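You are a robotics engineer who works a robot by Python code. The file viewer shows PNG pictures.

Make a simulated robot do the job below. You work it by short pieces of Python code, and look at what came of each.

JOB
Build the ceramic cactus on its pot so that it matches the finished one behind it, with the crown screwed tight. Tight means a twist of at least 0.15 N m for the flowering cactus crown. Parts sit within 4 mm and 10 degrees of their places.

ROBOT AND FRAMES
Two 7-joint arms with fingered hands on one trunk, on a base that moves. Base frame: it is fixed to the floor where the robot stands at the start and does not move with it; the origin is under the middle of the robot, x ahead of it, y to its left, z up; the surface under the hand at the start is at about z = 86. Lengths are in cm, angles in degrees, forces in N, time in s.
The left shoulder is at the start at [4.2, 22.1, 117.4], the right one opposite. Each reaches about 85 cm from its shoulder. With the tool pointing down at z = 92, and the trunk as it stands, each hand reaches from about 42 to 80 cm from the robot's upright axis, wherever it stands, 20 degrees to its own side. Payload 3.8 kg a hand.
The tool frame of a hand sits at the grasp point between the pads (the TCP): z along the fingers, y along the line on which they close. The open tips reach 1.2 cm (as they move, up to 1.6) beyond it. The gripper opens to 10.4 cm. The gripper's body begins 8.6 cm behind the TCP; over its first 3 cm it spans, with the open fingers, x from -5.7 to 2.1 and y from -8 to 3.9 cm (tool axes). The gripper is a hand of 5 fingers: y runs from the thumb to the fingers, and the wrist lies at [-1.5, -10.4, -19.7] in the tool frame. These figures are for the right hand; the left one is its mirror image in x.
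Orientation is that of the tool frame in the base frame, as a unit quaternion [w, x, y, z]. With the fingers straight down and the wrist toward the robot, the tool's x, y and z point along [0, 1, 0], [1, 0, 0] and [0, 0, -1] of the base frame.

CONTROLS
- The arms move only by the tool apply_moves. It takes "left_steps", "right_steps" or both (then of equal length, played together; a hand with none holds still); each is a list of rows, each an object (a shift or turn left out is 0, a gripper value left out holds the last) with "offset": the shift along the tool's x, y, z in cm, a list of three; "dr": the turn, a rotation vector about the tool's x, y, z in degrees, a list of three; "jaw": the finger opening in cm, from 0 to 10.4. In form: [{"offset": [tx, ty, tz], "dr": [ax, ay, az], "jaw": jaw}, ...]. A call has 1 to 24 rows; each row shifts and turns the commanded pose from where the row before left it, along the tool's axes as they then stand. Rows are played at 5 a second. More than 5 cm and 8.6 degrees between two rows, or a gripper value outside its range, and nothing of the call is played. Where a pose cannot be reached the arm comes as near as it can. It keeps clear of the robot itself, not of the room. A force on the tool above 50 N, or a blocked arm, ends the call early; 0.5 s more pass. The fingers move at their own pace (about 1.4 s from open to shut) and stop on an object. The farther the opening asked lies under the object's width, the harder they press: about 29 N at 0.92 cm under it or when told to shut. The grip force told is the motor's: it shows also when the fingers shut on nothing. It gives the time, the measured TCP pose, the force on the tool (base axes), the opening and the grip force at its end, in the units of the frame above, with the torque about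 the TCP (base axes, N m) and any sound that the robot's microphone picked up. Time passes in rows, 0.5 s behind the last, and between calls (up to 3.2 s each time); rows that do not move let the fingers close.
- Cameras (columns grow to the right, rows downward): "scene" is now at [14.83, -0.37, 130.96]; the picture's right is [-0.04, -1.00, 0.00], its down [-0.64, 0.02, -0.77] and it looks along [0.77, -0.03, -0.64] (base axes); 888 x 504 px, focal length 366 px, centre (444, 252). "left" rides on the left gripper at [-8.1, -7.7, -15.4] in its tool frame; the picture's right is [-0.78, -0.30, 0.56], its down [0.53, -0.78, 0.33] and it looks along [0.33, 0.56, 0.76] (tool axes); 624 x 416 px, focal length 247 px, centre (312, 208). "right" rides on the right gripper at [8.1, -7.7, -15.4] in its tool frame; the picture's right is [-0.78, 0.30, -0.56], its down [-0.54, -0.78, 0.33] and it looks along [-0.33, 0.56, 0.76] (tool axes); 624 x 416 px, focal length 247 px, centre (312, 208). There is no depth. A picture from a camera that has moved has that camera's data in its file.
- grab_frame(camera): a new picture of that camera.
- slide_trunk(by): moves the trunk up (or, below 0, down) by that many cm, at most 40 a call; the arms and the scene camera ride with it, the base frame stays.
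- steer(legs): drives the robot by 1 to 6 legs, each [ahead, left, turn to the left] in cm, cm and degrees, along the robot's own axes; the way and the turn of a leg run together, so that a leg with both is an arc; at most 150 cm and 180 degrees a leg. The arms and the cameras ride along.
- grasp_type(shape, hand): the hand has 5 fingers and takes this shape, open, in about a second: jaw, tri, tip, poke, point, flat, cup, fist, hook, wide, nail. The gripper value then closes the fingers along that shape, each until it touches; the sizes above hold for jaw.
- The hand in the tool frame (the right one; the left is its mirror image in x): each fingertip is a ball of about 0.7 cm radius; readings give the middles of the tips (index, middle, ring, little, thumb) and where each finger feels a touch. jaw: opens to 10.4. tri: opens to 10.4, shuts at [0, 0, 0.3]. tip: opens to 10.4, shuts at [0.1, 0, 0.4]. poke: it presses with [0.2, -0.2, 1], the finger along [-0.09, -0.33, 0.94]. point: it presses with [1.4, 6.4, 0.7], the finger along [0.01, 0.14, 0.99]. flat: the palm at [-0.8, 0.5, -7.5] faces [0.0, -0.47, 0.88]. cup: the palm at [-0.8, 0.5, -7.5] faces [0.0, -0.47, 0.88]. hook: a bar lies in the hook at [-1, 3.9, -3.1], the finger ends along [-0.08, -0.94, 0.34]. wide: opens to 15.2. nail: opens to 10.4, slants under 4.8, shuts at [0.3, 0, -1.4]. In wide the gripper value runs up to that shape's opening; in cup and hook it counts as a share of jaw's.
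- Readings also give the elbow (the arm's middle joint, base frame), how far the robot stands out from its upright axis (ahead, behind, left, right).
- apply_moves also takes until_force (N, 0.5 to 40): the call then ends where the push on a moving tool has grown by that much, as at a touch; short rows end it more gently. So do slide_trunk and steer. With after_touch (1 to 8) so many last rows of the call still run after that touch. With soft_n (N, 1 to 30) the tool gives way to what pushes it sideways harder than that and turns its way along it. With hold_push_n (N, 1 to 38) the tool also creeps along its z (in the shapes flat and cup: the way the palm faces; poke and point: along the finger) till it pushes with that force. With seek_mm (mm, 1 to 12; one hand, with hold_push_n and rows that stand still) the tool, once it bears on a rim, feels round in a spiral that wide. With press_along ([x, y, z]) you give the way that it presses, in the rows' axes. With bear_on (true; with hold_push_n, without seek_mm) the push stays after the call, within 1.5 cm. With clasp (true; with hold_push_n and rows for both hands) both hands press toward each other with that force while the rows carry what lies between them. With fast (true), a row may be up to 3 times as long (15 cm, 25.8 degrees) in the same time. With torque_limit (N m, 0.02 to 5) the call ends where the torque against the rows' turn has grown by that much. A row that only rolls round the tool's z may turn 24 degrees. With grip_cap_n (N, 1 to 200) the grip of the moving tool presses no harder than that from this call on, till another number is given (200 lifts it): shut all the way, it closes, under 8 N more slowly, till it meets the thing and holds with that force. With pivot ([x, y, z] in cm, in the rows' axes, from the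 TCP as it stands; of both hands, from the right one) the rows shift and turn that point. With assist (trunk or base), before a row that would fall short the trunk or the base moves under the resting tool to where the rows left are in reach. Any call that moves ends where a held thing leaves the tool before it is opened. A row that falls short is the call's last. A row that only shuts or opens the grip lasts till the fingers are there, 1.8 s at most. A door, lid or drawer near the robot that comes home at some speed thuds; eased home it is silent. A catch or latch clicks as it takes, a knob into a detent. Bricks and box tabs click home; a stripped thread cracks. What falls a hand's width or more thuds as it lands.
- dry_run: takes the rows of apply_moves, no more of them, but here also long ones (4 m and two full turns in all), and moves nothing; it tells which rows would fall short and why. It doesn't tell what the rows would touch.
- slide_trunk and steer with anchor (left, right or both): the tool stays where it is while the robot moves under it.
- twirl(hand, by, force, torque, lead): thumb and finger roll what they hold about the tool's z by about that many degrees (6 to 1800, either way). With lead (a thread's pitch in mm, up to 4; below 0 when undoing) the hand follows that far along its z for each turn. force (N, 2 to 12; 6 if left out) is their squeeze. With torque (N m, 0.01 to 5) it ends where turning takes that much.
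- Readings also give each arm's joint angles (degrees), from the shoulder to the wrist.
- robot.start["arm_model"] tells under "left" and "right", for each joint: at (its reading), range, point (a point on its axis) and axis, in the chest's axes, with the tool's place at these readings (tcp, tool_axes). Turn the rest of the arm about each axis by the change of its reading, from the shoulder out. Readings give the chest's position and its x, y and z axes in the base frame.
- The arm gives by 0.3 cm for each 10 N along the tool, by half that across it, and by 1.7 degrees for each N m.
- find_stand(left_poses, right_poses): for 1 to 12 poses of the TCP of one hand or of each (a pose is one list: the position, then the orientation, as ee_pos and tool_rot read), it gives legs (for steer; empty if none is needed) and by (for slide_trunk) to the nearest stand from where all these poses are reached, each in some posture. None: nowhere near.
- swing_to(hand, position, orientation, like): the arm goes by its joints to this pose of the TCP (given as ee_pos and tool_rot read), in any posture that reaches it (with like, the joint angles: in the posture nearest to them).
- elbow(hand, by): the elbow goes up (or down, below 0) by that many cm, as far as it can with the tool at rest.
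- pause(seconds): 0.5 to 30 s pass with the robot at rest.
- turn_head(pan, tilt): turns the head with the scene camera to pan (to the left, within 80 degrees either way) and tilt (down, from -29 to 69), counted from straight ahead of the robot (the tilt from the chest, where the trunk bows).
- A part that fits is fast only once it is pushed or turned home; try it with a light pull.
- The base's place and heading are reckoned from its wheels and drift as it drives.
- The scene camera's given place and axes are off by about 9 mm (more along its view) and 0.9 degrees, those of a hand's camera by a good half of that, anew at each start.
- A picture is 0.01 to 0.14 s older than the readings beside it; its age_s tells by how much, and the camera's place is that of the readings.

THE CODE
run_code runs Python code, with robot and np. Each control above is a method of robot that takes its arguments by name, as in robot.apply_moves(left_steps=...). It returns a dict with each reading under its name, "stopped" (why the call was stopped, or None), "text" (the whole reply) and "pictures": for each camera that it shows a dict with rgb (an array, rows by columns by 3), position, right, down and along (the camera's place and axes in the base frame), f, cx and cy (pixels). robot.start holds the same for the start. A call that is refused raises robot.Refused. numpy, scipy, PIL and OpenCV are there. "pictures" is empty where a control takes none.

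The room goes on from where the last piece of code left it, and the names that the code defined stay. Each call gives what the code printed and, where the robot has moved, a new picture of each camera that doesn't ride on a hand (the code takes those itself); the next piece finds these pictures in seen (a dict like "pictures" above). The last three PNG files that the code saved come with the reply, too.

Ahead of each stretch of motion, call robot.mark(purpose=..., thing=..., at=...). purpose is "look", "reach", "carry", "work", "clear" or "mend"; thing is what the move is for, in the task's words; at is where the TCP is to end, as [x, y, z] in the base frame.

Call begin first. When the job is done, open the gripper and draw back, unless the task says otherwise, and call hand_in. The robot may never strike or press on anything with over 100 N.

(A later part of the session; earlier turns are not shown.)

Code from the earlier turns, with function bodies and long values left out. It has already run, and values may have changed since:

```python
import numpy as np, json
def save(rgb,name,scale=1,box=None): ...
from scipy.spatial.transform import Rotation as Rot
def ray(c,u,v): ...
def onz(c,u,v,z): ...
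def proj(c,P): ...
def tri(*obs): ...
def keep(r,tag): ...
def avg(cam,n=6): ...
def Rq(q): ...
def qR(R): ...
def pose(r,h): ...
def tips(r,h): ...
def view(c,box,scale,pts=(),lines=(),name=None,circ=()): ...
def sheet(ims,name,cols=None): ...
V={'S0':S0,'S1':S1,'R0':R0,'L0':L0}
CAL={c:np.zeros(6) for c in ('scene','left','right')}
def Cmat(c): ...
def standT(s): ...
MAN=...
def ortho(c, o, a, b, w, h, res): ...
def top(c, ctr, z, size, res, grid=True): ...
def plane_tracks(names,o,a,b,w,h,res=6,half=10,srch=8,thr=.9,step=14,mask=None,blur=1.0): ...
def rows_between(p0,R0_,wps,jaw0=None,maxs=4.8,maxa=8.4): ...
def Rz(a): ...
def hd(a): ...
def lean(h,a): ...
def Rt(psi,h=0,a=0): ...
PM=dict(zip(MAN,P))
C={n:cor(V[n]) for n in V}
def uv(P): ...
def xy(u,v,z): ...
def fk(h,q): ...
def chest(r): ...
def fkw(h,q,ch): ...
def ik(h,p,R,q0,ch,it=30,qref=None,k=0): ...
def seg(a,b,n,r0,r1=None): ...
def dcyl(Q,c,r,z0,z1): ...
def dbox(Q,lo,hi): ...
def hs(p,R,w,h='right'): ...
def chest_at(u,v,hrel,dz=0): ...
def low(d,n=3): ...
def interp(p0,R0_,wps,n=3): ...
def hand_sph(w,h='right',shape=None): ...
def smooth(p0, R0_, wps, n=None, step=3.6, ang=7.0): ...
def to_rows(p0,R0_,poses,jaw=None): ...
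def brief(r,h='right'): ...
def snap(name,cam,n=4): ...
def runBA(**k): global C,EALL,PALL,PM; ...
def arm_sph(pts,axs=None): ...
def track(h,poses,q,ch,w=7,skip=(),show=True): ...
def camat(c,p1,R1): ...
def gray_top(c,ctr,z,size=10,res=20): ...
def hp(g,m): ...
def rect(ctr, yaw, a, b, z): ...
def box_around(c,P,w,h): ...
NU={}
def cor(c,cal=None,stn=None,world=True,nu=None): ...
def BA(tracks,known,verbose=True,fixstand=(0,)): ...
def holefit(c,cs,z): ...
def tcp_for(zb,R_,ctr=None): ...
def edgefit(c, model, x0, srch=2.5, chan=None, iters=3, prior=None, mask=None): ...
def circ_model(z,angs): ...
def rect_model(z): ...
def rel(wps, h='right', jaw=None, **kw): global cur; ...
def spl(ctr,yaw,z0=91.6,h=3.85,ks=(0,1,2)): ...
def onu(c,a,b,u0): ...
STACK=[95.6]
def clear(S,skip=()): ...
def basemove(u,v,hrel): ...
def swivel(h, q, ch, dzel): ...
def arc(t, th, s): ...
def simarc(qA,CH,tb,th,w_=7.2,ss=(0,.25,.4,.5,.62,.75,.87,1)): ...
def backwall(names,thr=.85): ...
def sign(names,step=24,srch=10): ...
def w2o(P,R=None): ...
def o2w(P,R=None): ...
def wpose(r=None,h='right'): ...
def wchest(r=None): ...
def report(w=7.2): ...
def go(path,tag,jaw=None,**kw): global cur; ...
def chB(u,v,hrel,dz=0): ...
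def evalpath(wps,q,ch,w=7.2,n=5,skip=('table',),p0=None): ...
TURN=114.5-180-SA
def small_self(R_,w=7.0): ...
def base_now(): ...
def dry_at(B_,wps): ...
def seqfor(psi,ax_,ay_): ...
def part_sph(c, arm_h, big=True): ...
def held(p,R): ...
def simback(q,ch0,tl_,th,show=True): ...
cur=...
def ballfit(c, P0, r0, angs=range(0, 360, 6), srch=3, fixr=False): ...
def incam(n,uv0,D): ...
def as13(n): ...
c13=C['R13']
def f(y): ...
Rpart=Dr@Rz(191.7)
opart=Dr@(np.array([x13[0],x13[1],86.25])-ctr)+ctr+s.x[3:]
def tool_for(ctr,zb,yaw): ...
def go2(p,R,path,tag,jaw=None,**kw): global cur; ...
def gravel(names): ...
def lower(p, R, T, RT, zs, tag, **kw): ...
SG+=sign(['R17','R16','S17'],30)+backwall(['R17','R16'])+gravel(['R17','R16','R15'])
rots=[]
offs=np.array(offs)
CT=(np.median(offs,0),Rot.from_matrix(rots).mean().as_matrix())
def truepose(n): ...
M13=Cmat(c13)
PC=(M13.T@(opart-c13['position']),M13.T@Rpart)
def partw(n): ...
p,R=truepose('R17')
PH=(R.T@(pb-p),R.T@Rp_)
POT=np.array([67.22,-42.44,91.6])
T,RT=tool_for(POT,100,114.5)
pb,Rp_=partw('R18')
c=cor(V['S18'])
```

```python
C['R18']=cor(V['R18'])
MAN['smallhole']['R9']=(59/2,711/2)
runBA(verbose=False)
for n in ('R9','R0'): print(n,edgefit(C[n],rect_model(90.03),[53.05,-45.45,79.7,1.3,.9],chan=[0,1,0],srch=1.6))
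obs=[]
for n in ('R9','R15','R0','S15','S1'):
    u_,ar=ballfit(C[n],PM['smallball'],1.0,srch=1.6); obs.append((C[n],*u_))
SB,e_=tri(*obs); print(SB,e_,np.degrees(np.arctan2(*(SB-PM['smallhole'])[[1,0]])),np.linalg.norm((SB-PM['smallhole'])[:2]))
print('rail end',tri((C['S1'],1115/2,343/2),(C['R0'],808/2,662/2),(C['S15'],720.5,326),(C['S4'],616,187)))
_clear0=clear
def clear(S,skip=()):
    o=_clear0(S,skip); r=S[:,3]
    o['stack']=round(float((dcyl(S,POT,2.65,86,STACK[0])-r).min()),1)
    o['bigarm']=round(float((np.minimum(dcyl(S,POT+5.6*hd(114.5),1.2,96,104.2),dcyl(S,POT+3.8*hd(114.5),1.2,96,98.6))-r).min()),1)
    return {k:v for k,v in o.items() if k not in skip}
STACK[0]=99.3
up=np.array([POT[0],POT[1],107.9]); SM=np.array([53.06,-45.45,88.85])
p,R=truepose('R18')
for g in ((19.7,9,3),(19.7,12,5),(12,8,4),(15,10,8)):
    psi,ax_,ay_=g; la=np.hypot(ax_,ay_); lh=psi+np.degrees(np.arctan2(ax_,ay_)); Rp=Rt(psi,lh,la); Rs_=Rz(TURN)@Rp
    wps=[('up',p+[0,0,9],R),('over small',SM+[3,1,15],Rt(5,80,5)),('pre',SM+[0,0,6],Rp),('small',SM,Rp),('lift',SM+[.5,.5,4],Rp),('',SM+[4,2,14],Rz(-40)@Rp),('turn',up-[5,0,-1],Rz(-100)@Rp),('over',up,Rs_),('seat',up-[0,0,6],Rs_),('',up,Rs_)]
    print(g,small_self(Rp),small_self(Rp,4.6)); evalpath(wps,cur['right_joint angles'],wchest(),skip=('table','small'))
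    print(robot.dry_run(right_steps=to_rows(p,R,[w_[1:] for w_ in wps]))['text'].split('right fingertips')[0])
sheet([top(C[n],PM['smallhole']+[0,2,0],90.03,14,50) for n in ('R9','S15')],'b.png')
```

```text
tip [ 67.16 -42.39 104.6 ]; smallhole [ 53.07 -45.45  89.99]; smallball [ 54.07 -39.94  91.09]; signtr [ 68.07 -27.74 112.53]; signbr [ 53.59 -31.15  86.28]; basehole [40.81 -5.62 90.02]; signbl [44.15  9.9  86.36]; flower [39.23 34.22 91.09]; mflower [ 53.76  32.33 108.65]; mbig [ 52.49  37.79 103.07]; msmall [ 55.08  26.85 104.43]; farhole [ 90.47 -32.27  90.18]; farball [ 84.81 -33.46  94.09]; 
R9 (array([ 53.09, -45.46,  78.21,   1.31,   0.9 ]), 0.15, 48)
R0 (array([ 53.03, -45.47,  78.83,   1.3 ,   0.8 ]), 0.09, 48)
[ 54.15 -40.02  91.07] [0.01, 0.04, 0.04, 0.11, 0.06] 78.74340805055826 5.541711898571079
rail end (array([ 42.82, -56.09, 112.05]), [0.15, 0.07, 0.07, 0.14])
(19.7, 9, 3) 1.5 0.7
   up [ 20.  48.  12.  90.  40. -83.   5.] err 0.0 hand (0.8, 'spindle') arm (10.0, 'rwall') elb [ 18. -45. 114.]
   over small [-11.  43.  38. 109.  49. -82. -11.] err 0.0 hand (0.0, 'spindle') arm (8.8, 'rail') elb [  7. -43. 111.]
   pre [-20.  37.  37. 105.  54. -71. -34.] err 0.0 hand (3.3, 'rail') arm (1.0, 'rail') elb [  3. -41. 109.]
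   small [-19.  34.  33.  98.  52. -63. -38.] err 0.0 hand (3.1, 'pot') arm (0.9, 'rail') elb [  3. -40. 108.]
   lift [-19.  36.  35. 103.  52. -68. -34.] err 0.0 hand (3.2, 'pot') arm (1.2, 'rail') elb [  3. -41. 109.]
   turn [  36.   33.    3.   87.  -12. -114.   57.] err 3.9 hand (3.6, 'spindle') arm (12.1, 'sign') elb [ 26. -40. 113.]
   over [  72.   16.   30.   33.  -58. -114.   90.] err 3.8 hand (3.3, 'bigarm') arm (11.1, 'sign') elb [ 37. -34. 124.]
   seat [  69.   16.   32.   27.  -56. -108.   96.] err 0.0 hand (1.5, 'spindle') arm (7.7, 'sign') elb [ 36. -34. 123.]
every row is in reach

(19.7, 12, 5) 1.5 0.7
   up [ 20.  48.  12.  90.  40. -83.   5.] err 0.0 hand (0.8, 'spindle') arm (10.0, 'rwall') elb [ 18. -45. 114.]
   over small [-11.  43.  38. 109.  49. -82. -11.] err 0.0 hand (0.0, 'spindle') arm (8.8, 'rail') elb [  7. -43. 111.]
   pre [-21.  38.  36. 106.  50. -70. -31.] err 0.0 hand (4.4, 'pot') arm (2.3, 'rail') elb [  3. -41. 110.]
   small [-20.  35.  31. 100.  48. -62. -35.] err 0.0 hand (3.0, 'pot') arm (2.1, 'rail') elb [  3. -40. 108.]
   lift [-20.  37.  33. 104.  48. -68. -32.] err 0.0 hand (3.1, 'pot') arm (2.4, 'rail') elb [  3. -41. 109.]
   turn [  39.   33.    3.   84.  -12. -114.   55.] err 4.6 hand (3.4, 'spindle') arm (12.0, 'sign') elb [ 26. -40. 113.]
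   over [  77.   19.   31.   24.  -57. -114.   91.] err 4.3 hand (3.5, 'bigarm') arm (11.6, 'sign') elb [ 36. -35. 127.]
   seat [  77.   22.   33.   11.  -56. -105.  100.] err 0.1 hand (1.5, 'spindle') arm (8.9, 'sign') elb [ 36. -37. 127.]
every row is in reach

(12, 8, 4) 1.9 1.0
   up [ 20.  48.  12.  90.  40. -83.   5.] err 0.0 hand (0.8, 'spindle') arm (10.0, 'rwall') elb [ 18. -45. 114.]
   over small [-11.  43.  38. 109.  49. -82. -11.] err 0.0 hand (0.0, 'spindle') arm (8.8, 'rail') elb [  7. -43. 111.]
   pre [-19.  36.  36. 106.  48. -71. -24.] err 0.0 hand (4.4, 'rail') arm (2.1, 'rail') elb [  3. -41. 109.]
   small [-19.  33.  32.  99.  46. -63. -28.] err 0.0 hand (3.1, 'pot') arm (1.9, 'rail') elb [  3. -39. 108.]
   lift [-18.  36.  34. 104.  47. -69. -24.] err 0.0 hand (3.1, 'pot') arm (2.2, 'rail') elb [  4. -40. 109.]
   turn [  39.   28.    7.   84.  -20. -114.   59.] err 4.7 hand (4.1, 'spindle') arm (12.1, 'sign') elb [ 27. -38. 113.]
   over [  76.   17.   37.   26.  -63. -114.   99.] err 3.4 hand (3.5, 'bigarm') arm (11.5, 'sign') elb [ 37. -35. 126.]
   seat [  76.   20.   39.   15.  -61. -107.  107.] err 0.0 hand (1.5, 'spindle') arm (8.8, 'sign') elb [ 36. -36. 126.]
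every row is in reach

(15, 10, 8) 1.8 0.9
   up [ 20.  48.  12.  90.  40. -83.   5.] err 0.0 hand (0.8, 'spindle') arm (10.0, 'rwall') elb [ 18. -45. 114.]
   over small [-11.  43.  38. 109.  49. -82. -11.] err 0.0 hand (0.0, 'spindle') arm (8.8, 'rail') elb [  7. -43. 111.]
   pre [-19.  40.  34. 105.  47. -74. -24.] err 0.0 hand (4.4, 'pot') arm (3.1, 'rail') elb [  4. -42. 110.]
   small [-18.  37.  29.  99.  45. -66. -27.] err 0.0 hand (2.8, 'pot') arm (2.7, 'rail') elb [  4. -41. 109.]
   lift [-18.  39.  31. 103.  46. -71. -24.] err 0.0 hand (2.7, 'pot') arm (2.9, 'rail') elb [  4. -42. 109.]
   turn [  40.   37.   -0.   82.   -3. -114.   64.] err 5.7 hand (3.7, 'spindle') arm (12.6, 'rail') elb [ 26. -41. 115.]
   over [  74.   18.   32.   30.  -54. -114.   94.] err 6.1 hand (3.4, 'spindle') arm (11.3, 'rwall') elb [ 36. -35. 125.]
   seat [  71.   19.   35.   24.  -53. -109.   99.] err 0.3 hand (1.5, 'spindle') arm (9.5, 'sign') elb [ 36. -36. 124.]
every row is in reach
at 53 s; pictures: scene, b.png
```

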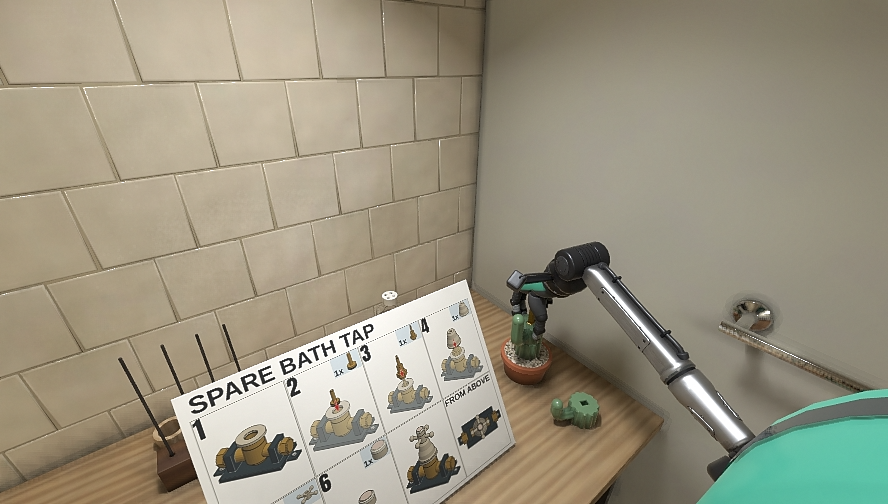

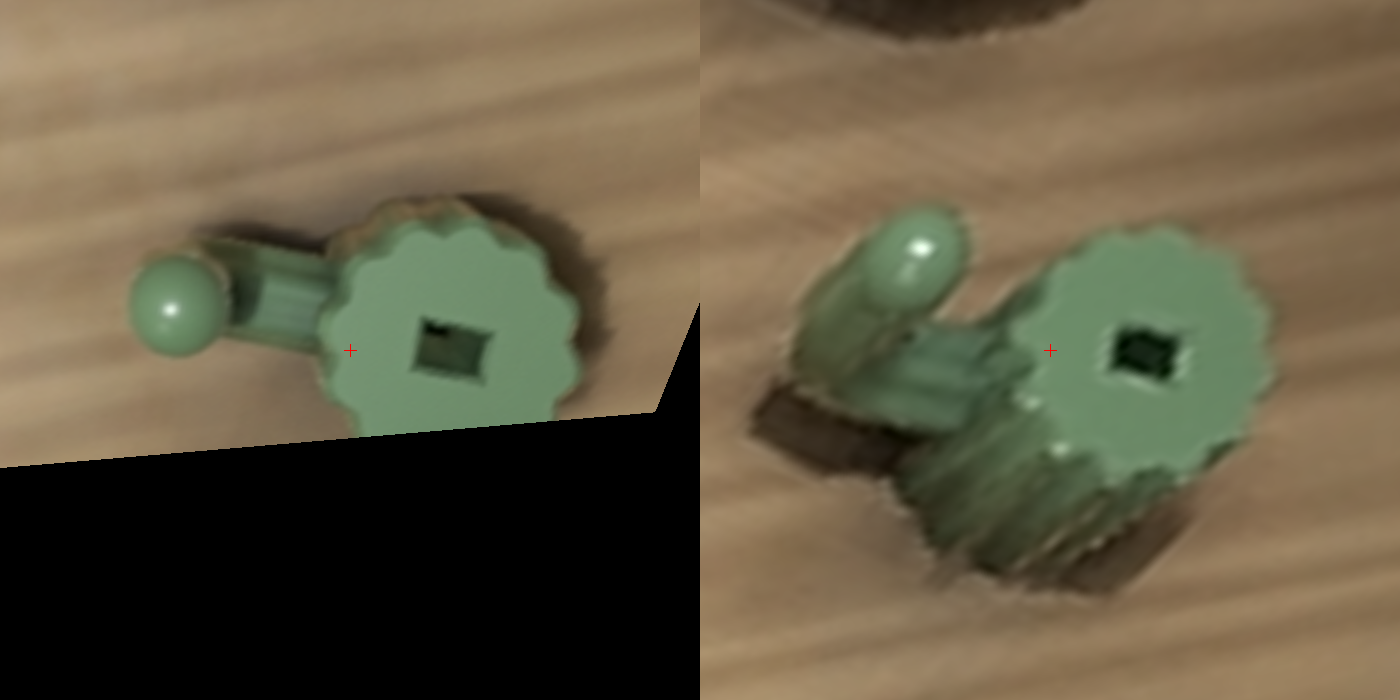

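```python
SA=78.6; TURN=114.5-180-SA
psi,ax_,ay_=18.0,12,5; Rp3=Rt(psi,psi+np.degrees(np.arctan2(ax_,ay_)),np.hypot(ax_,ay_))
G3=np.array([53.07,-45.45,88.85])+0.15*hd(psi)+0.12*hd(psi+90)
p,R=truepose('R18')
path=smooth(p,R,[(p+[0,0,6.5],R),(p+[-2.5,0,9.8],R),(G3+[4.5,1,16],Rt(8,85,8)),(G3+[.6,.3,9],Rp3),(G3+[0,0,5.5],Rp3)],step=3.2)
track('right',path,cur['right_joint angles'],wchest(),7.2)
rows=to_rows(p,R,path); print(robot.dry_run(right_steps=rows)['text'])
```

```text
[ 67.34 -42.27  99.66] q [ 14.  44.  11.  87.  37. -73.   3.] err 0.0 elb [ 16. -44. 111.] [('spindle', 0.7), ('stack', 0.8)] [('rwall', 10.0), ('rail', 10.9)]
[ 67.34 -42.27 102.07] q [ 16.  45.  12.  88.  38. -76.   4.] err 0.0 elb [ 17. -44. 112.] [('spindle', 1.7), ('stack', 2.2)] [('rwall', 10.0), ('rail', 11.0)]
[ 67.34 -42.27 104.81] q [ 18.  47.  12.  90.  39. -79.   4.] err 0.0 elb [ 17. -45. 113.] [('spindle', 2.7), ('bigarm', 2.9)] [('rwall', 10.0), ('rail', 11.3)]
[ 65.84 -42.27 107.65] q [ 16.  49.  15.  94.  41. -84.   5.] err 0.0 elb [ 16. -45. 114.] [('spindle', 2.6), ('bigarm', 4.7)] [('rwall', 10.3), ('rail', 10.9)]
[ 63.52 -42.45 107.97] q [ 10.  49.  20.  99.  43. -85.   3.] err 0.0 elb [ 14. -46. 113.] [('spindle', 2.0), ('bigarm', 4.6)] [('rwall', 10.6), ('rail', 10.7)]
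[ 60.7  -43.31 106.84] q [  1.  48.  27. 104.  46. -84.  -3.] err 0.0 elb [ 11. -45. 112.] [('spindle', 1.5), ('bigarm', 3.7)] [('rwall', 10.2), ('rail', 11.0)]
[ 58.13 -44.18 105.23] q [ -6.  46.  33. 107.  48. -82. -11.] err 0.0 elb [  9. -45. 112.] [('spindle', 3.5), ('bigarm', 4.2)] [('rwall', 9.9), ('rail', 10.8)]
[ 56.31 -44.54 103.28] q [-11.  44.  36. 109.  49. -80. -16.] err 0.0 elb [  7. -44. 111.] [('stack', 4.6), ('bigarm', 4.6)] [('rail', 8.9), ('rwall', 9.9)]
[ 54.78 -44.77 100.62] q [-16.  41.  37. 110.  49. -78. -22.] err 0.0 elb [  5. -43. 110.] [('stack', 5.0), ('bigarm', 5.1)] [('rail', 6.5), ('rwall', 10.0)]
[ 53.76 -44.99  97.8 ] q [-19.  40.  36. 109.  49. -75. -27.] err 0.0 elb [  4. -42. 110.] [('small', 5.2), ('stack', 5.3)] [('rail', 4.4), ('rwall', 10.0)]
[ 53.3  -45.19  95.53] q [-20.  38.  36. 107.  48. -72. -29.] err 0.0 elb [  3. -41. 109.] [('small', 3.5), ('pot', 4.5)] [('rail', 3.1), ('rwall', 9.9)]
[ 53.18 -45.29  94.35] q [-20.  37.  35. 106.  48. -70. -30.] err 0.0 elb [  3. -41. 109.] [('small', 2.9), ('pot', 4.1)] [('rail', 2.7), ('rwall', 9.8)]
every row is in reach
right fingertips at the last pose, as now bent (base frame): [[55.2, -43.8, 93.5], [56.0, -45.4, 93.8], [53.6, -46.4, 101.2], [53.9, -47.4, 102.0], [50.0, -46.3, 94.3]]
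at 53 s; pictures: scene
```

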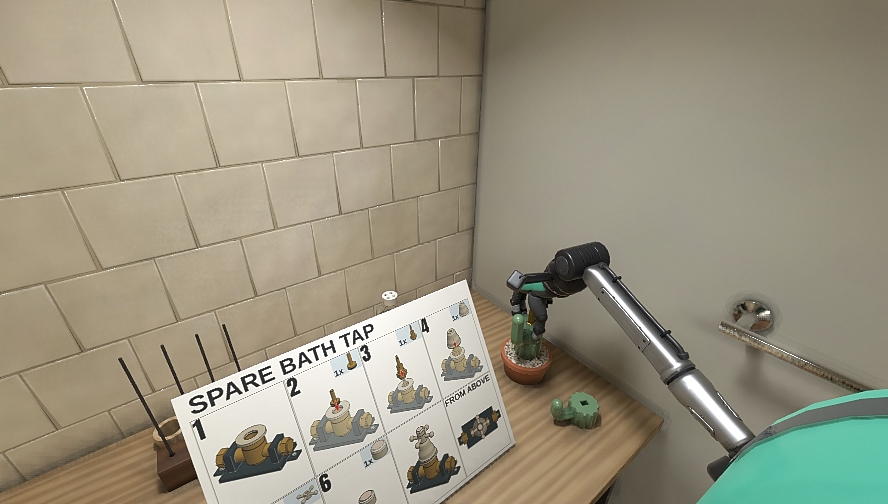

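```python
robot.mark(purpose='clear',thing='middle cactus segment with the big arm',at=[66,-42.3,108.8])
r=keep(robot.apply_moves(right_steps=[{'jaw':7.2}]),'open2'); cur=r; print(r['right_width'],r['right_force'])
path=smooth(p,R,[(p+[0,0,7.5],R),(p+[-2.5,0,10.8],R),(G3+[5.5,1,18],Rt(8,85,8)),(G3+[.6,.3,10],Rp3),(G3+[0,0,5.5],Rp3)],step=3.2)
robot.mark(purpose='reach',thing='top cactus segment with the small arm',at=[float(a) for a in w2o(G3)])
if r['right_width']>6.5:
    r=go2(p,R,path,'pre3')
    snap('R19','right');snap('S19','scene')
    SG+=sign(['R19','S19','R15','R7'],30)+gravel(['R19','R15','R7'])
    runBA(verbose=False)
    save(V['R19']['rgb'],'r.png',2); c=C['S19']
    sheet([view(c,box_around(c,POT+[0,0,8],100,130),7),view(c,(560,250,860,450),3)],'a.png')
    print(edgefit(C['R19'],rect_model(90.03),[53.05,-45.45,78.7,1.3,.9],chan=[0,1,0],srch=1.8),truepose('R19')[0])
```

```text
7.13 [0.4, -0.1, -0.5]
stopped: None | t 57.8
{'ee_pos': [53.05, -45.25, 94.26], 'tool_rot': [0.054, 0.584, 0.804, -0.096], 'force': [0.8, -0.4, 0.9], 'torque': [-0.01, 0.0, 0.01], 'width': 7.13, 'grasp_force': 0.1, 'shape': 'tri', 'fingertips': [[0.85, 4.22, 0.37], [-0.97, 4.32, 0.38], [-2.5, -0.7, -5.67], [-3.65, -0.8, -6.27], [-0.01, -4.42, 0.27]], 'joint angles': [-19.2, 35.7, 35.4, 106.4, 47.2, -71.5, -30.4], 'elbow': [12.45, -38.82, 108.63], "joints allow a turn about the tool's z of": [240.0, -170.0]}
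{'trunk travel left (down, up)': [-37.9, 7.7], 'robot x, y, heading': [10.55, 1.94, 8.5], 'stands out': [50.5, 36.2, 57.5, 57.3], 'chest position': [7.7, 1.42, 130.87], 'chest axes': [[0.9882, 0.152, -0.0172], [-0.152, 0.9884, 0.0001], [0.017, 0.0025, 0.9999]], 'head pan, tilt': [-33.0, 27.0]}
world tcp [ 53.11 -45.17  94.26] hand [('small', 2.7), ('pot', 4.1), ('rail', 5.0)] arm [('rail', 2.5), ('rwall', 9.8), ('bigarm', 18.9)]
tip [ 67.16 -42.39 104.59]; smallhole [ 53.07 -45.45  89.98]; smallball [ 54.08 -39.94  91.07]; signtr [ 68.07 -27.74 112.52]; signbr [ 53.59 -31.15  86.27]; basehole [40.81 -5.62 90.01]; signbl [44.16  9.91 86.35]; flower [39.23 34.23 91.09]; mflower [ 53.76  32.33 108.64]; mbig [ 52.49  37.79 103.07]; msmall [ 55.09  26.85 104.43]; farhole [ 90.47 -32.27  90.17]; farball [ 84.82 -33.46  94.08]; 
(array([ 52.94, -45.28,  79.34,   1.27,   0.86]), 0.03, 48) [ 53.18 -45.15  94.25]
at 58 s; pictures: scene, r.png, a.png
```

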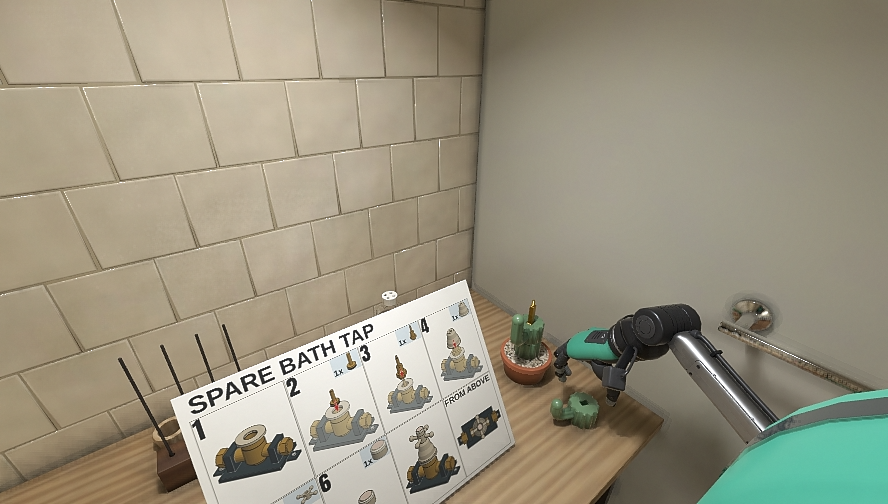

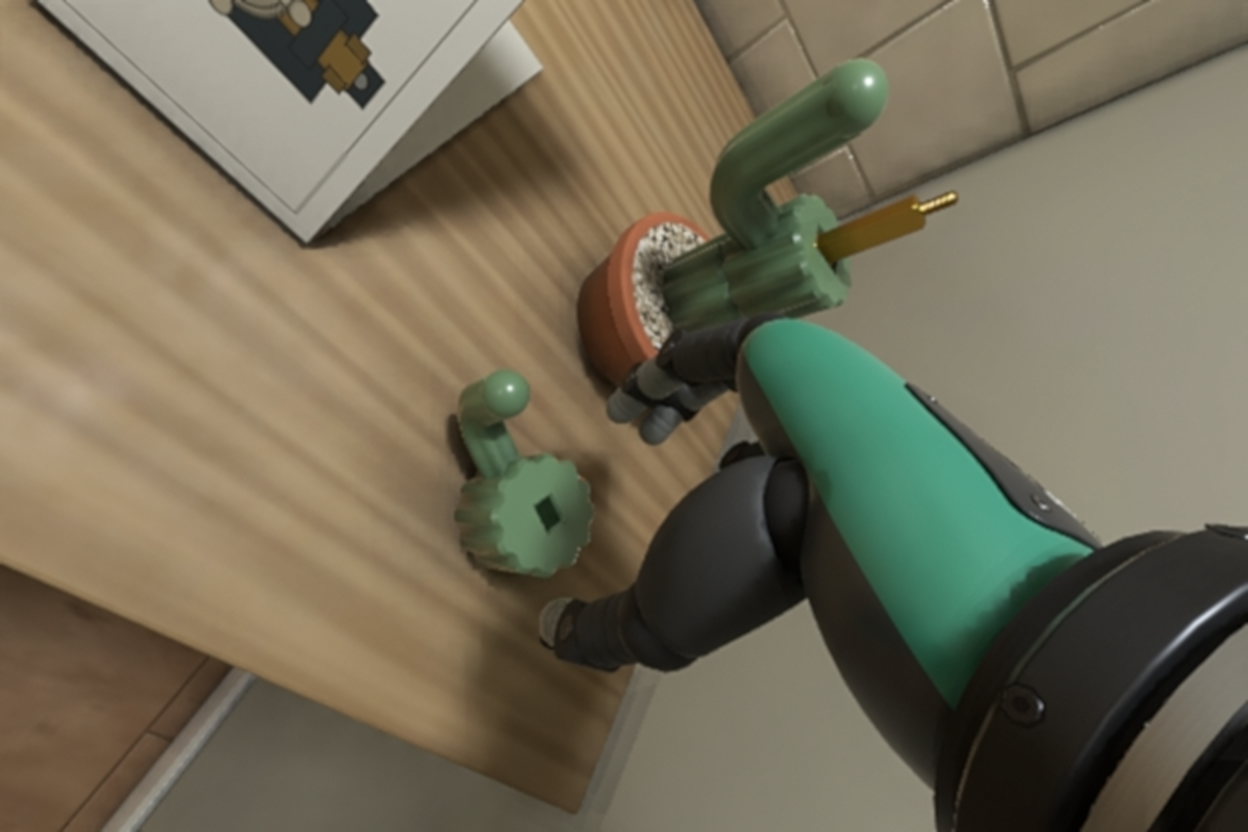

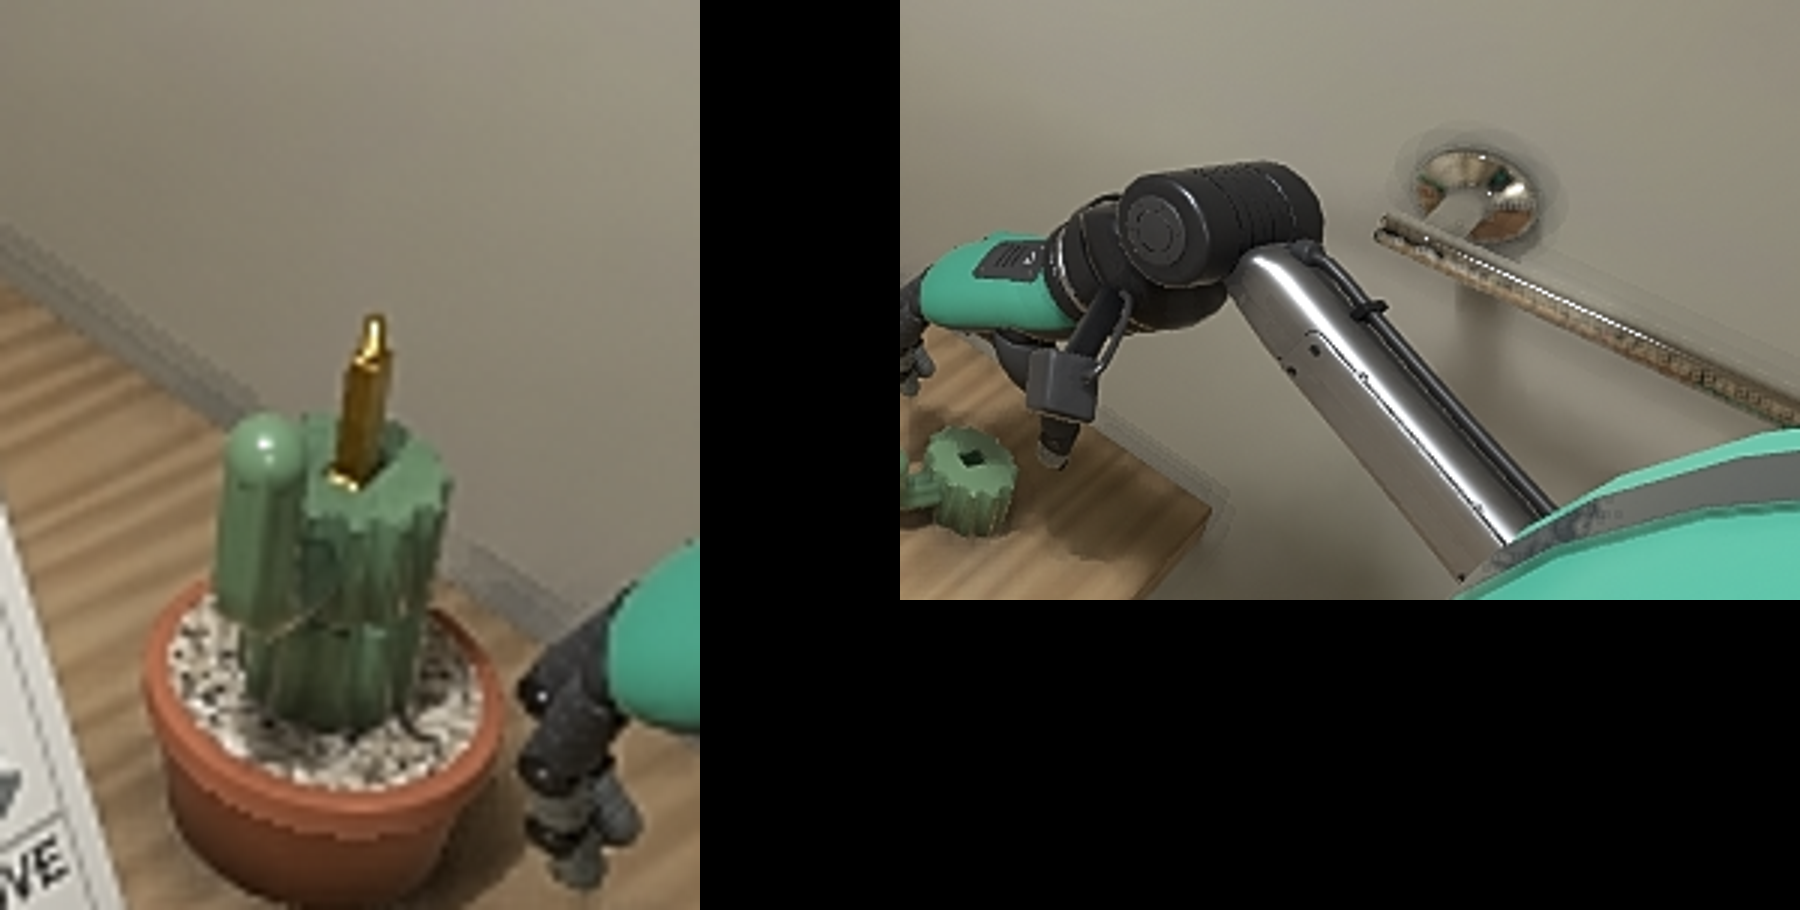

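```python
p,R=truepose('R19')
G3=np.array([53.03,-45.41,88.85])+0.15*hd(psi)+0.12*hd(psi+90)
r=go2(p,R,smooth(p,R,[(G3,Rp3)],n=4),'down3',until_force=6)
snap('R20','right'); p,R=truepose('R20'); print(p,G3)
if r['stopped'] is None and np.linalg.norm(p-G3)<.45:
    r=keep(robot.apply_moves(right_steps=[{'jaw':0}],grip_cap_n=20),'grip3'); cur=r; brief(r)
    snap('R21','right')
    sheet([view(V[n],(200,150,380,340),4.5) for n in ('R20','R21')],'a.png')
```

```text
stopped: None | t 60.4
{'ee_pos': [52.96, -45.42, 88.9], 'tool_rot': [0.059, 0.581, 0.806, -0.098], 'force': [0.1, -0.4, 0.4], 'torque': [-0.01, -0.03, -0.01], 'width': 7.13, 'grasp_force': 0.0, 'shape': 'tri', 'fingertips': [[0.85, 4.22, 0.37], [-0.97, 4.32, 0.38], [-2.5, -0.7, -5.67], [-3.65, -0.8, -6.27], [-0.01, -4.42, 0.27]], 'joint angles': [-19.2, 33.0, 31.5, 100.7, 45.1, -63.8, -34.3], 'elbow': [12.18, -37.53, 107.81], "joints allow a turn about the tool's z of": [240.0, -160.0]}
{'trunk travel left (down, up)': [-37.9, 7.7], 'robot x, y, heading': [10.55, 1.95, 8.5], 'stands out': [50.5, 36.2, 57.5, 57.4], 'chest position': [7.7, 1.43, 130.87], 'chest axes': [[0.9882, 0.152, -0.0172], [-0.1521, 0.9884, 0.0], [0.017, 0.0026, 0.9999]], 'head pan, tilt': [-33.0, 27.0]}
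world tcp [ 53.02 -45.34  88.9 ] hand [('small', 0.8), ('table', 1.0), ('pot', 3.0)] arm [('rail', 2.9), ('rwall', 9.9), ('small', 15.9)]
[ 53.   -45.37  88.87] [ 53.14 -45.25  88.85]
stopped: None | t 61.9
{'ee_pos': [52.94, -45.45, 88.89], 'tool_rot': [0.059, 0.581, 0.806, -0.098], 'force': [-0.2, 0.4, -0.4], 'mean force': [0.32, -0.02, 0.06], 'torque': [-0.01, 0.0, 0.02], 'width': 4.57, 'grasp_force': 19.9, 'shape': 'tri', 'fingertips': [[0.86, 2.91, 0.34], [-0.87, 2.91, 0.46], [-2.57, -0.71, -5.85], [-3.66, -0.72, -6.37], [0.04, -3.17, 0.32]], 'touch': [[0.84, 2.43, 0.33], [-0.84, 2.48, 0.44], None, None, [-0.09, -2.68, 0.32]], 'joint angles': [-19.3, 33.0, 31.6, 100.7, 45.2, -63.8, -34.4], 'elbow': [12.18, -37.53, 107.81], "joints allow a turn about the tool's z of": [240.0, -160.0]}
{'trunk travel left (down, up)': [-37.9, 7.7], 'robot x, y, heading': [10.55, 1.95, 8.5], 'stands out': [50.4, 36.2, 57.5, 57.5], 'chest position': [7.69, 1.42, 130.87], 'chest axes': [[0.9882, 0.152, -0.0171], [-0.152, 0.9884, 0.0001], [0.0169, 0.0025, 0.9999]], 'head pan, tilt': [-33.0, 27.0]}
at 62 s; pictures: scene, a.png
```

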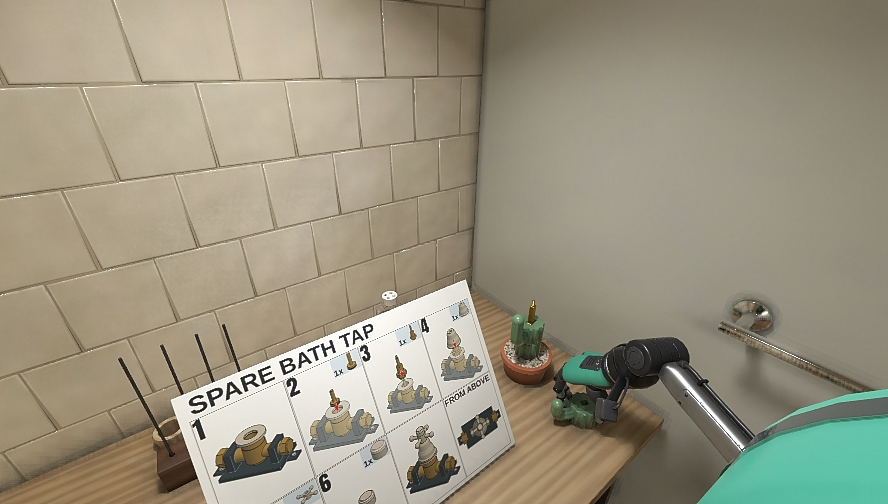

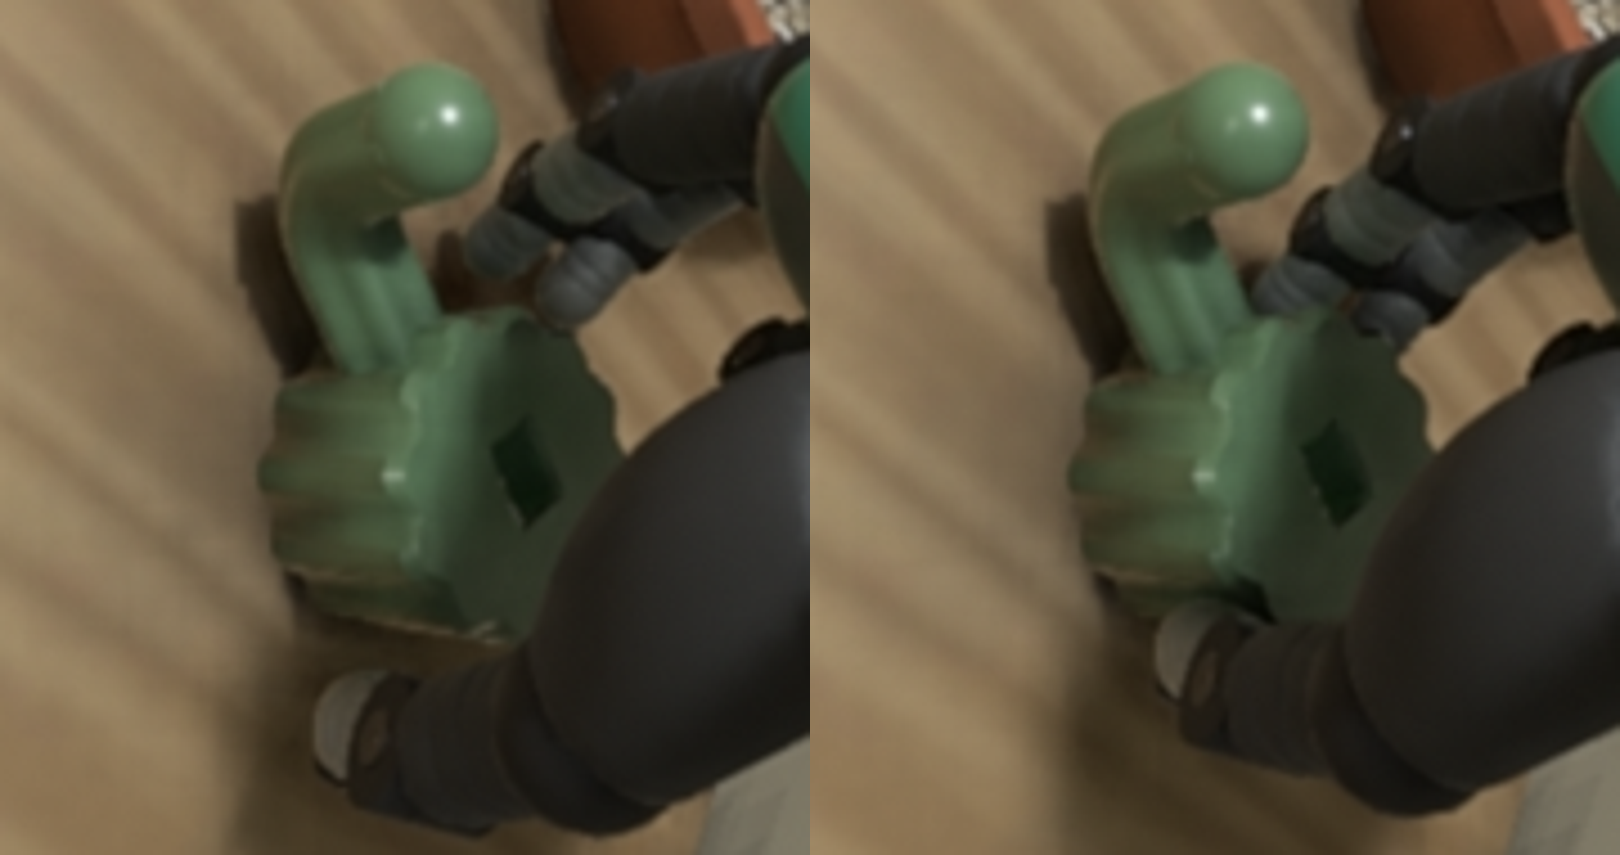

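```python
SG+=sign(['R20','R19'],20)+sign(['R21','R20'],20)
MAN['smallball']['R19']=tuple(ballfit(C['R19'],SB,1.0,srch=2)[0])
for n in ('R20','R21'):
    C[n]=cor(V[n]); MAN['smallball'][n]=tuple(ballfit(C[n],SB,1.0,srch=4)[0])
MAN['smallhole']['R20']=(200+528/4.5,150+473/4.5); MAN['smallhole']['R21']=(200+(1337-810)/4.5,150+473/4.5)
MAN['tip']['R19']=(956/2,196/2)
runBA(verbose=False); print(NU['R20'],NU['R21'])
c21=C['R21']; x21,_,_=res_=edgefit(c21,rect_model(90.0),[53.05,-45.45,78.7,1.35,.95],chan=[0,1,0],srch=1.8); print(res_)
hole21=onz(c21,*MAN['smallhole']['R21'],89.98); ball21=onz(c21,*MAN['smallball']['R21'],91.07); print(hole21,ball21,np.degrees(np.arctan2(*(ball21-hole21)[[1,0]])))
pg3,Rg3=truepose('R21')
opart=np.array([hole21[0],hole21[1],86.2]); Rpart=Rz(78.7); M=Cmat(c21); PC=(M.T@(opart-c21['position']),M.T@Rpart); PH=(Rg3.T@(opart-pg3),Rg3.T@Rpart); print(PH[0])
PS=part_sph(opart,78.7,False); PSt=np.c_[(PS[:,:3]-pg3)@Rg3,PS[:,3]]
T,RT=tool_for(POT,105.5,-65.5); print(T)
def trypath(wps,**k):
    path=smooth(pg3,Rg3,wps,**k); rows=to_rows(pg3,Rg3,path)
    print(len(rows),max(np.linalg.norm(a['dr']) for a in rows).round(1),max(np.linalg.norm(a['offset']) for a in rows).round(1))
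    track('right',path[1::2]+path[-1:],cur['right_joint angles'],wchest(),5,skip=('small',))
    print([low(clear(held(*a),('small',)),1)[0] for a in path])
    print(robot.dry_run(right_steps=rows)['text'].split('right fingertips')[0]); return path
path=trypath([(pg3+[.2,.3,3],Rg3),(pg3+[2,1.5,10],Rz(-35)@Rg3),(np.array([58,-43.5,107.]),Rz(-85)@Rg3),(T+[-3,0,1],Rz(20)@RT),(T,RT)],ang=7.6)
```

```text
tip [ 67.25 -42.45 104.51]; smallhole [ 53.06 -45.5   89.95]; smallball [ 54.13 -39.98  91.01]; signtr [ 68.09 -27.75 112.51]; signbr [ 53.6  -31.17  86.25]; basehole [40.81 -5.62 90.  ]; signbl [44.15  9.91 86.33]; flower [39.23 34.23 91.08]; mflower [ 53.76  32.33 108.63]; mbig [ 52.49  37.79 103.06]; msmall [ 55.09  26.85 104.42]; farhole [ 90.5  -32.29  90.14]; farball [ 84.84 -33.47  94.05]; 
[ 0.05 -0.    0.   -0.   -0.03  0.  ] [ 0.09  0.02 -0.    0.01 -0.05  0.  ]
(array([ 53.04, -45.5 ,  80.15,   1.48,   1.07]), 0.15, 48)
[ 53.01 -45.48  89.98] [ 54.06 -39.97  91.07] 79.18143474105423
[0.43 0.16 2.64]
[ 67.28 -42.58 108.18]
22 7.4 2.2
[ 53.34 -44.93  92.61] q [-19.  34.  33. 105.  44. -69. -29.] err 0.0 elb [  4. -40. 108.] [('pot', 4.4), ('table', 4.8)] [('rail', 3.3), ('rwall', 10.5)]
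[ 54.05 -44.31  95.9 ] q [-15.  34.  32. 111.  32. -76. -10.] err 0.0 elb [  5. -40. 108.] [('pot', 4.8), ('stack', 5.1)] [('rail', 6.8), ('rwall', 13.1)]
[ 54.88 -43.87  98.35] q [ -9.  34.  28. 113.  21. -85.   6.] err 0.0 elb [  8. -40. 107.] [('stack', 4.5), ('bigarm', 5.4)] [('rail', 10.7), ('rwall', 15.3)]
[ 55.65 -43.73 101.08] q [ -1.  34.  24. 112.  13. -95.  19.] err 0.0 elb [ 11. -40. 107.] [('stack', 5.2), ('spindle', 5.4)] [('rail', 14.5), ('sign', 16.8)]
[ 56.4  -43.65 103.83] q [   8.   35.   19.  110.    6. -106.   30.] err 0.0 elb [ 15. -41. 108.] [('spindle', 5.8), ('stack', 6.3)] [('rail', 15.1), ('sign', 15.4)]
[ 57.31 -43.57 106.09] q [  17.   36.   14.  104.   -1. -114.   40.] err 0.3 elb [ 18. -41. 109.] [('spindle', 6.8), ('sign', 7.2)] [('sign', 14.1), ('rail', 14.8)]
[ 58.66 -43.4  107.49] q [  29.   26.   15.   96.  -21. -114.   40.] err 2.7 elb [ 24. -37. 109.] [('bigarm', 6.6), ('spindle', 6.8)] [('sign', 12.7), ('table', 18.0)]
[ 61.04 -42.95 108.56] q [  44.   11.   25.   83.  -49. -114.   40.] err 0.5 elb [ 31. -31. 112.] [('bigarm', 4.8), ('spindle', 5.8)] [('sign', 12.0), ('rwall', 18.0)]
[ 63.7  -42.6  109.15] q [  57.    9.   30.   66.  -60. -114.   54.] err 0.1 elb [ 35. -30. 117.] [('bigarm', 4.3), ('spindle', 4.8)] [('sign', 12.3), ('rwall', 16.4)]
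[ 65.97 -42.58 108.83] q [  68.   12.   36.   45.  -66. -114.   73.] err 0.1 elb [ 37. -32. 122.] [('spindle', 3.8), ('bigarm', 4.4)] [('sign', 12.4), ('rwall', 13.8)]
[ 67.28 -42.58 108.18] q [  79.   18.   39.   22.  -65. -112.   92.] err 0.0 elb [ 36. -35. 127.] [('spindle', 3.0), ('bigarm', 4.7)] [('rwall', 11.8), ('sign', 13.6)]
[ 67.28 -42.58 108.18] q [  79.   18.   39.   22.  -65. -112.   92.] err 0.0 elb [ 36. -35. 127.] [('spindle', 3.0), ('bigarm', 4.7)] [('rwall', 11.8), ('sign', 13.6)]
[('table', 1.4), ('table', 3.6), ('table', 5.5), ('pot', 5.3), ('pot', 5.2), ('bigarm', 4.6), ('bigarm', 4.0), ('stack', 3.6), ('stack', 3.4), ('bigarm', 3.6), ('spindle', 3.4), ('spindle', 3.0), ('spindle', 2.8), ('spindle', 2.8), ('spindle', 2.8), ('spindle', 3.0), ('spindle', 2.8), ('spindle', 2.1), ('spindle', 1.8), ('spindle', 1.5), ('spindle', 1.1), ('spindle', 1.0)]
every row is in reach
at 62 s; pictures: scene
```

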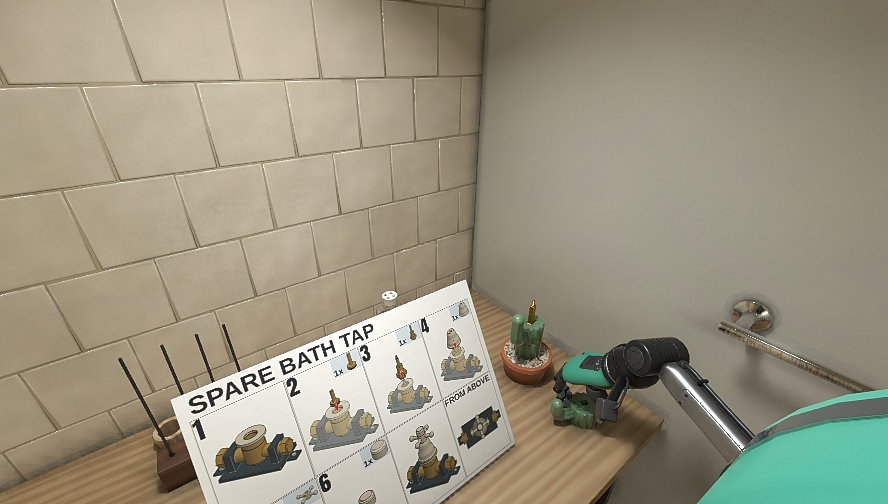

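```python
POT=np.array([67.23,-42.45,91.6]); T,RT=tool_for(POT,105.4,-65.5)
path=trypath([(pg3+[.2,.3,3],Rg3),(pg3+[2,1.5,10],Rz(-35)@Rg3),(np.array([58.5,-43.5,106.8]),Rz(-85)@Rg3),(T+[-4,0,.7],Rz(8)@RT)],ang=7.6)
robot.mark(purpose='carry',thing='top cactus segment with the small arm',at=[float(a) for a in w2o(tool_for(POT,99.2,-65.5)[0])])
r=go2(pg3,Rg3,path,'carry3')
snap('R22','right');snap('S22','scene')
save(V['R22']['rgb'],'r.png',2)
sheet([view(V[n],(200,150,380,340),4.5) for n in ('R21','R22')],'a.png')
```

```text
21 7.3 2.2
[ 53.34 -44.93  92.6 ] q [-19.  34.  33. 105.  44. -69. -29.] err 0.0 elb [  4. -40. 108.] [('pot', 4.4), ('table', 4.8)] [('rail', 3.3), ('rwall', 10.5)]
[ 54.03 -44.31  95.89] q [-15.  34.  32. 111.  32. -76. -10.] err 0.0 elb [  5. -40. 108.] [('pot', 4.8), ('stack', 5.1)] [('rail', 6.8), ('rwall', 13.1)]
[ 54.86 -43.88  98.33] q [ -9.  34.  28. 113.  22. -85.   6.] err 0.0 elb [  8. -40. 107.] [('stack', 4.6), ('bigarm', 5.4)] [('rail', 10.6), ('rwall', 15.3)]
[ 55.75 -43.73 101.04] q [ -1.  35.  24. 112.  13. -95.  19.] err 0.0 elb [ 11. -40. 107.] [('stack', 5.1), ('spindle', 5.3)] [('rail', 14.4), ('sign', 16.7)]
[ 56.73 -43.65 103.78] q [   8.   36.   19.  109.    6. -105.   30.] err 0.0 elb [ 15. -41. 108.] [('spindle', 5.5), ('stack', 6.0)] [('rail', 15.0), ('sign', 15.2)]
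[ 57.8  -43.57 105.97] q [  18.   36.   13.  103.   -1. -114.   40.] err 0.0 elb [ 19. -41. 109.] [('spindle', 6.3), ('sign', 6.9)] [('sign', 13.7), ('rail', 14.7)]
[ 58.96 -43.44 107.14] q [  29.   27.   14.   95.  -19. -114.   41.] err 2.5 elb [ 24. -38. 110.] [('bigarm', 6.3), ('spindle', 6.5)] [('sign', 12.3), ('rail', 17.8)]
[ 60.24 -43.23 107.95] q [  42.   12.   25.   85.  -48. -114.   39.] err 0.6 elb [ 30. -31. 111.] [('bigarm', 5.0), ('spindle', 6.3)] [('sign', 11.7), ('rwall', 17.9)]
[ 61.64 -42.95 108.53] q [  53.    7.   32.   74.  -62. -114.   50.] err 0.1 elb [ 34. -29. 115.] [('bigarm', 4.2), ('spindle', 5.5)] [('sign', 11.9), ('rwall', 16.7)]
[ 62.98 -42.66 108.77] q [  62.    6.   40.   61.  -71. -114.   63.] err 0.1 elb [ 36. -29. 119.] [('bigarm', 4.0), ('spindle', 4.5)] [('sign', 12.3), ('rwall', 15.1)]
[ 63.29 -42.59 108.78] q [  64.    6.   42.   58.  -74. -114.   66.] err 0.0 elb [ 37. -30. 120.] [('bigarm', 4.0), ('spindle', 4.3)] [('sign', 12.4), ('rwall', 14.6)]
[('table', 1.4), ('table', 3.6), ('table', 5.5), ('pot', 5.3), ('pot', 5.2), ('bigarm', 4.7), ('bigarm', 4.0), ('stack', 3.6), ('stack', 3.3), ('bigarm', 3.4), ('spindle', 3.0), ('spindle', 2.5), ('spindle', 2.3), ('spindle', 2.4), ('spindle', 2.7), ('spindle', 3.0), ('spindle', 3.4), ('spindle', 3.1), ('spindle', 2.5), ('spindle', 2.1), ('spindle', 1.9)]
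every row is in reach

stopped: None | t 66.5
{'ee_pos': [63.26, -42.91, 108.97], 'tool_rot': [-0.067, 0.965, -0.239, -0.087], 'force': [-0.1, 0.2, -2.5], 'torque': [0.02, 0.03, -0.02], 'width': 4.2, 'grasp_force': 19.7, 'shape': 'tri', 'fingertips': [[1.02, 2.71, 0.42], [-0.87, 2.91, 0.46], [-2.53, -0.56, -6.58], [-3.69, -0.51, -7.07], [0.06, -3.02, 0.3]], 'touch': [[0.86, 2.38, 0.43], [-0.85, 2.46, 0.39], None, None, [-0.09, -2.68, 0.35]], 'joint angles': [62.8, 7.3, 39.0, 58.8, -70.1, -115.8, 67.0], 'elbow': [41.98, -21.29, 119.52], "joints allow a turn about the tool's z of": [20.0, -190.0]}
{'trunk travel left (down, up)': [-37.9, 7.7], 'robot x, y, heading': [10.55, 1.95, 8.5], 'stands out': [59.1, 36.2, 57.5, 58.0], 'chest position': [7.75, 1.42, 130.82], 'chest axes': [[0.9882, 0.1521, -0.0178], [-0.1521, 0.9884, 0.0001], [0.0176, 0.0026, 0.9998]], 'head pan, tilt': [-33.0, 27.0]}
world tcp [ 63.34 -42.85 108.97] hand [('bigarm', 4.1), ('spindle', 4.6), ('rwall', 8.6)] arm [('sign', 12.3), ('rwall', 14.6), ('bigarm', 19.2)]
at 67 s; pictures: scene, r.png, a.png
```

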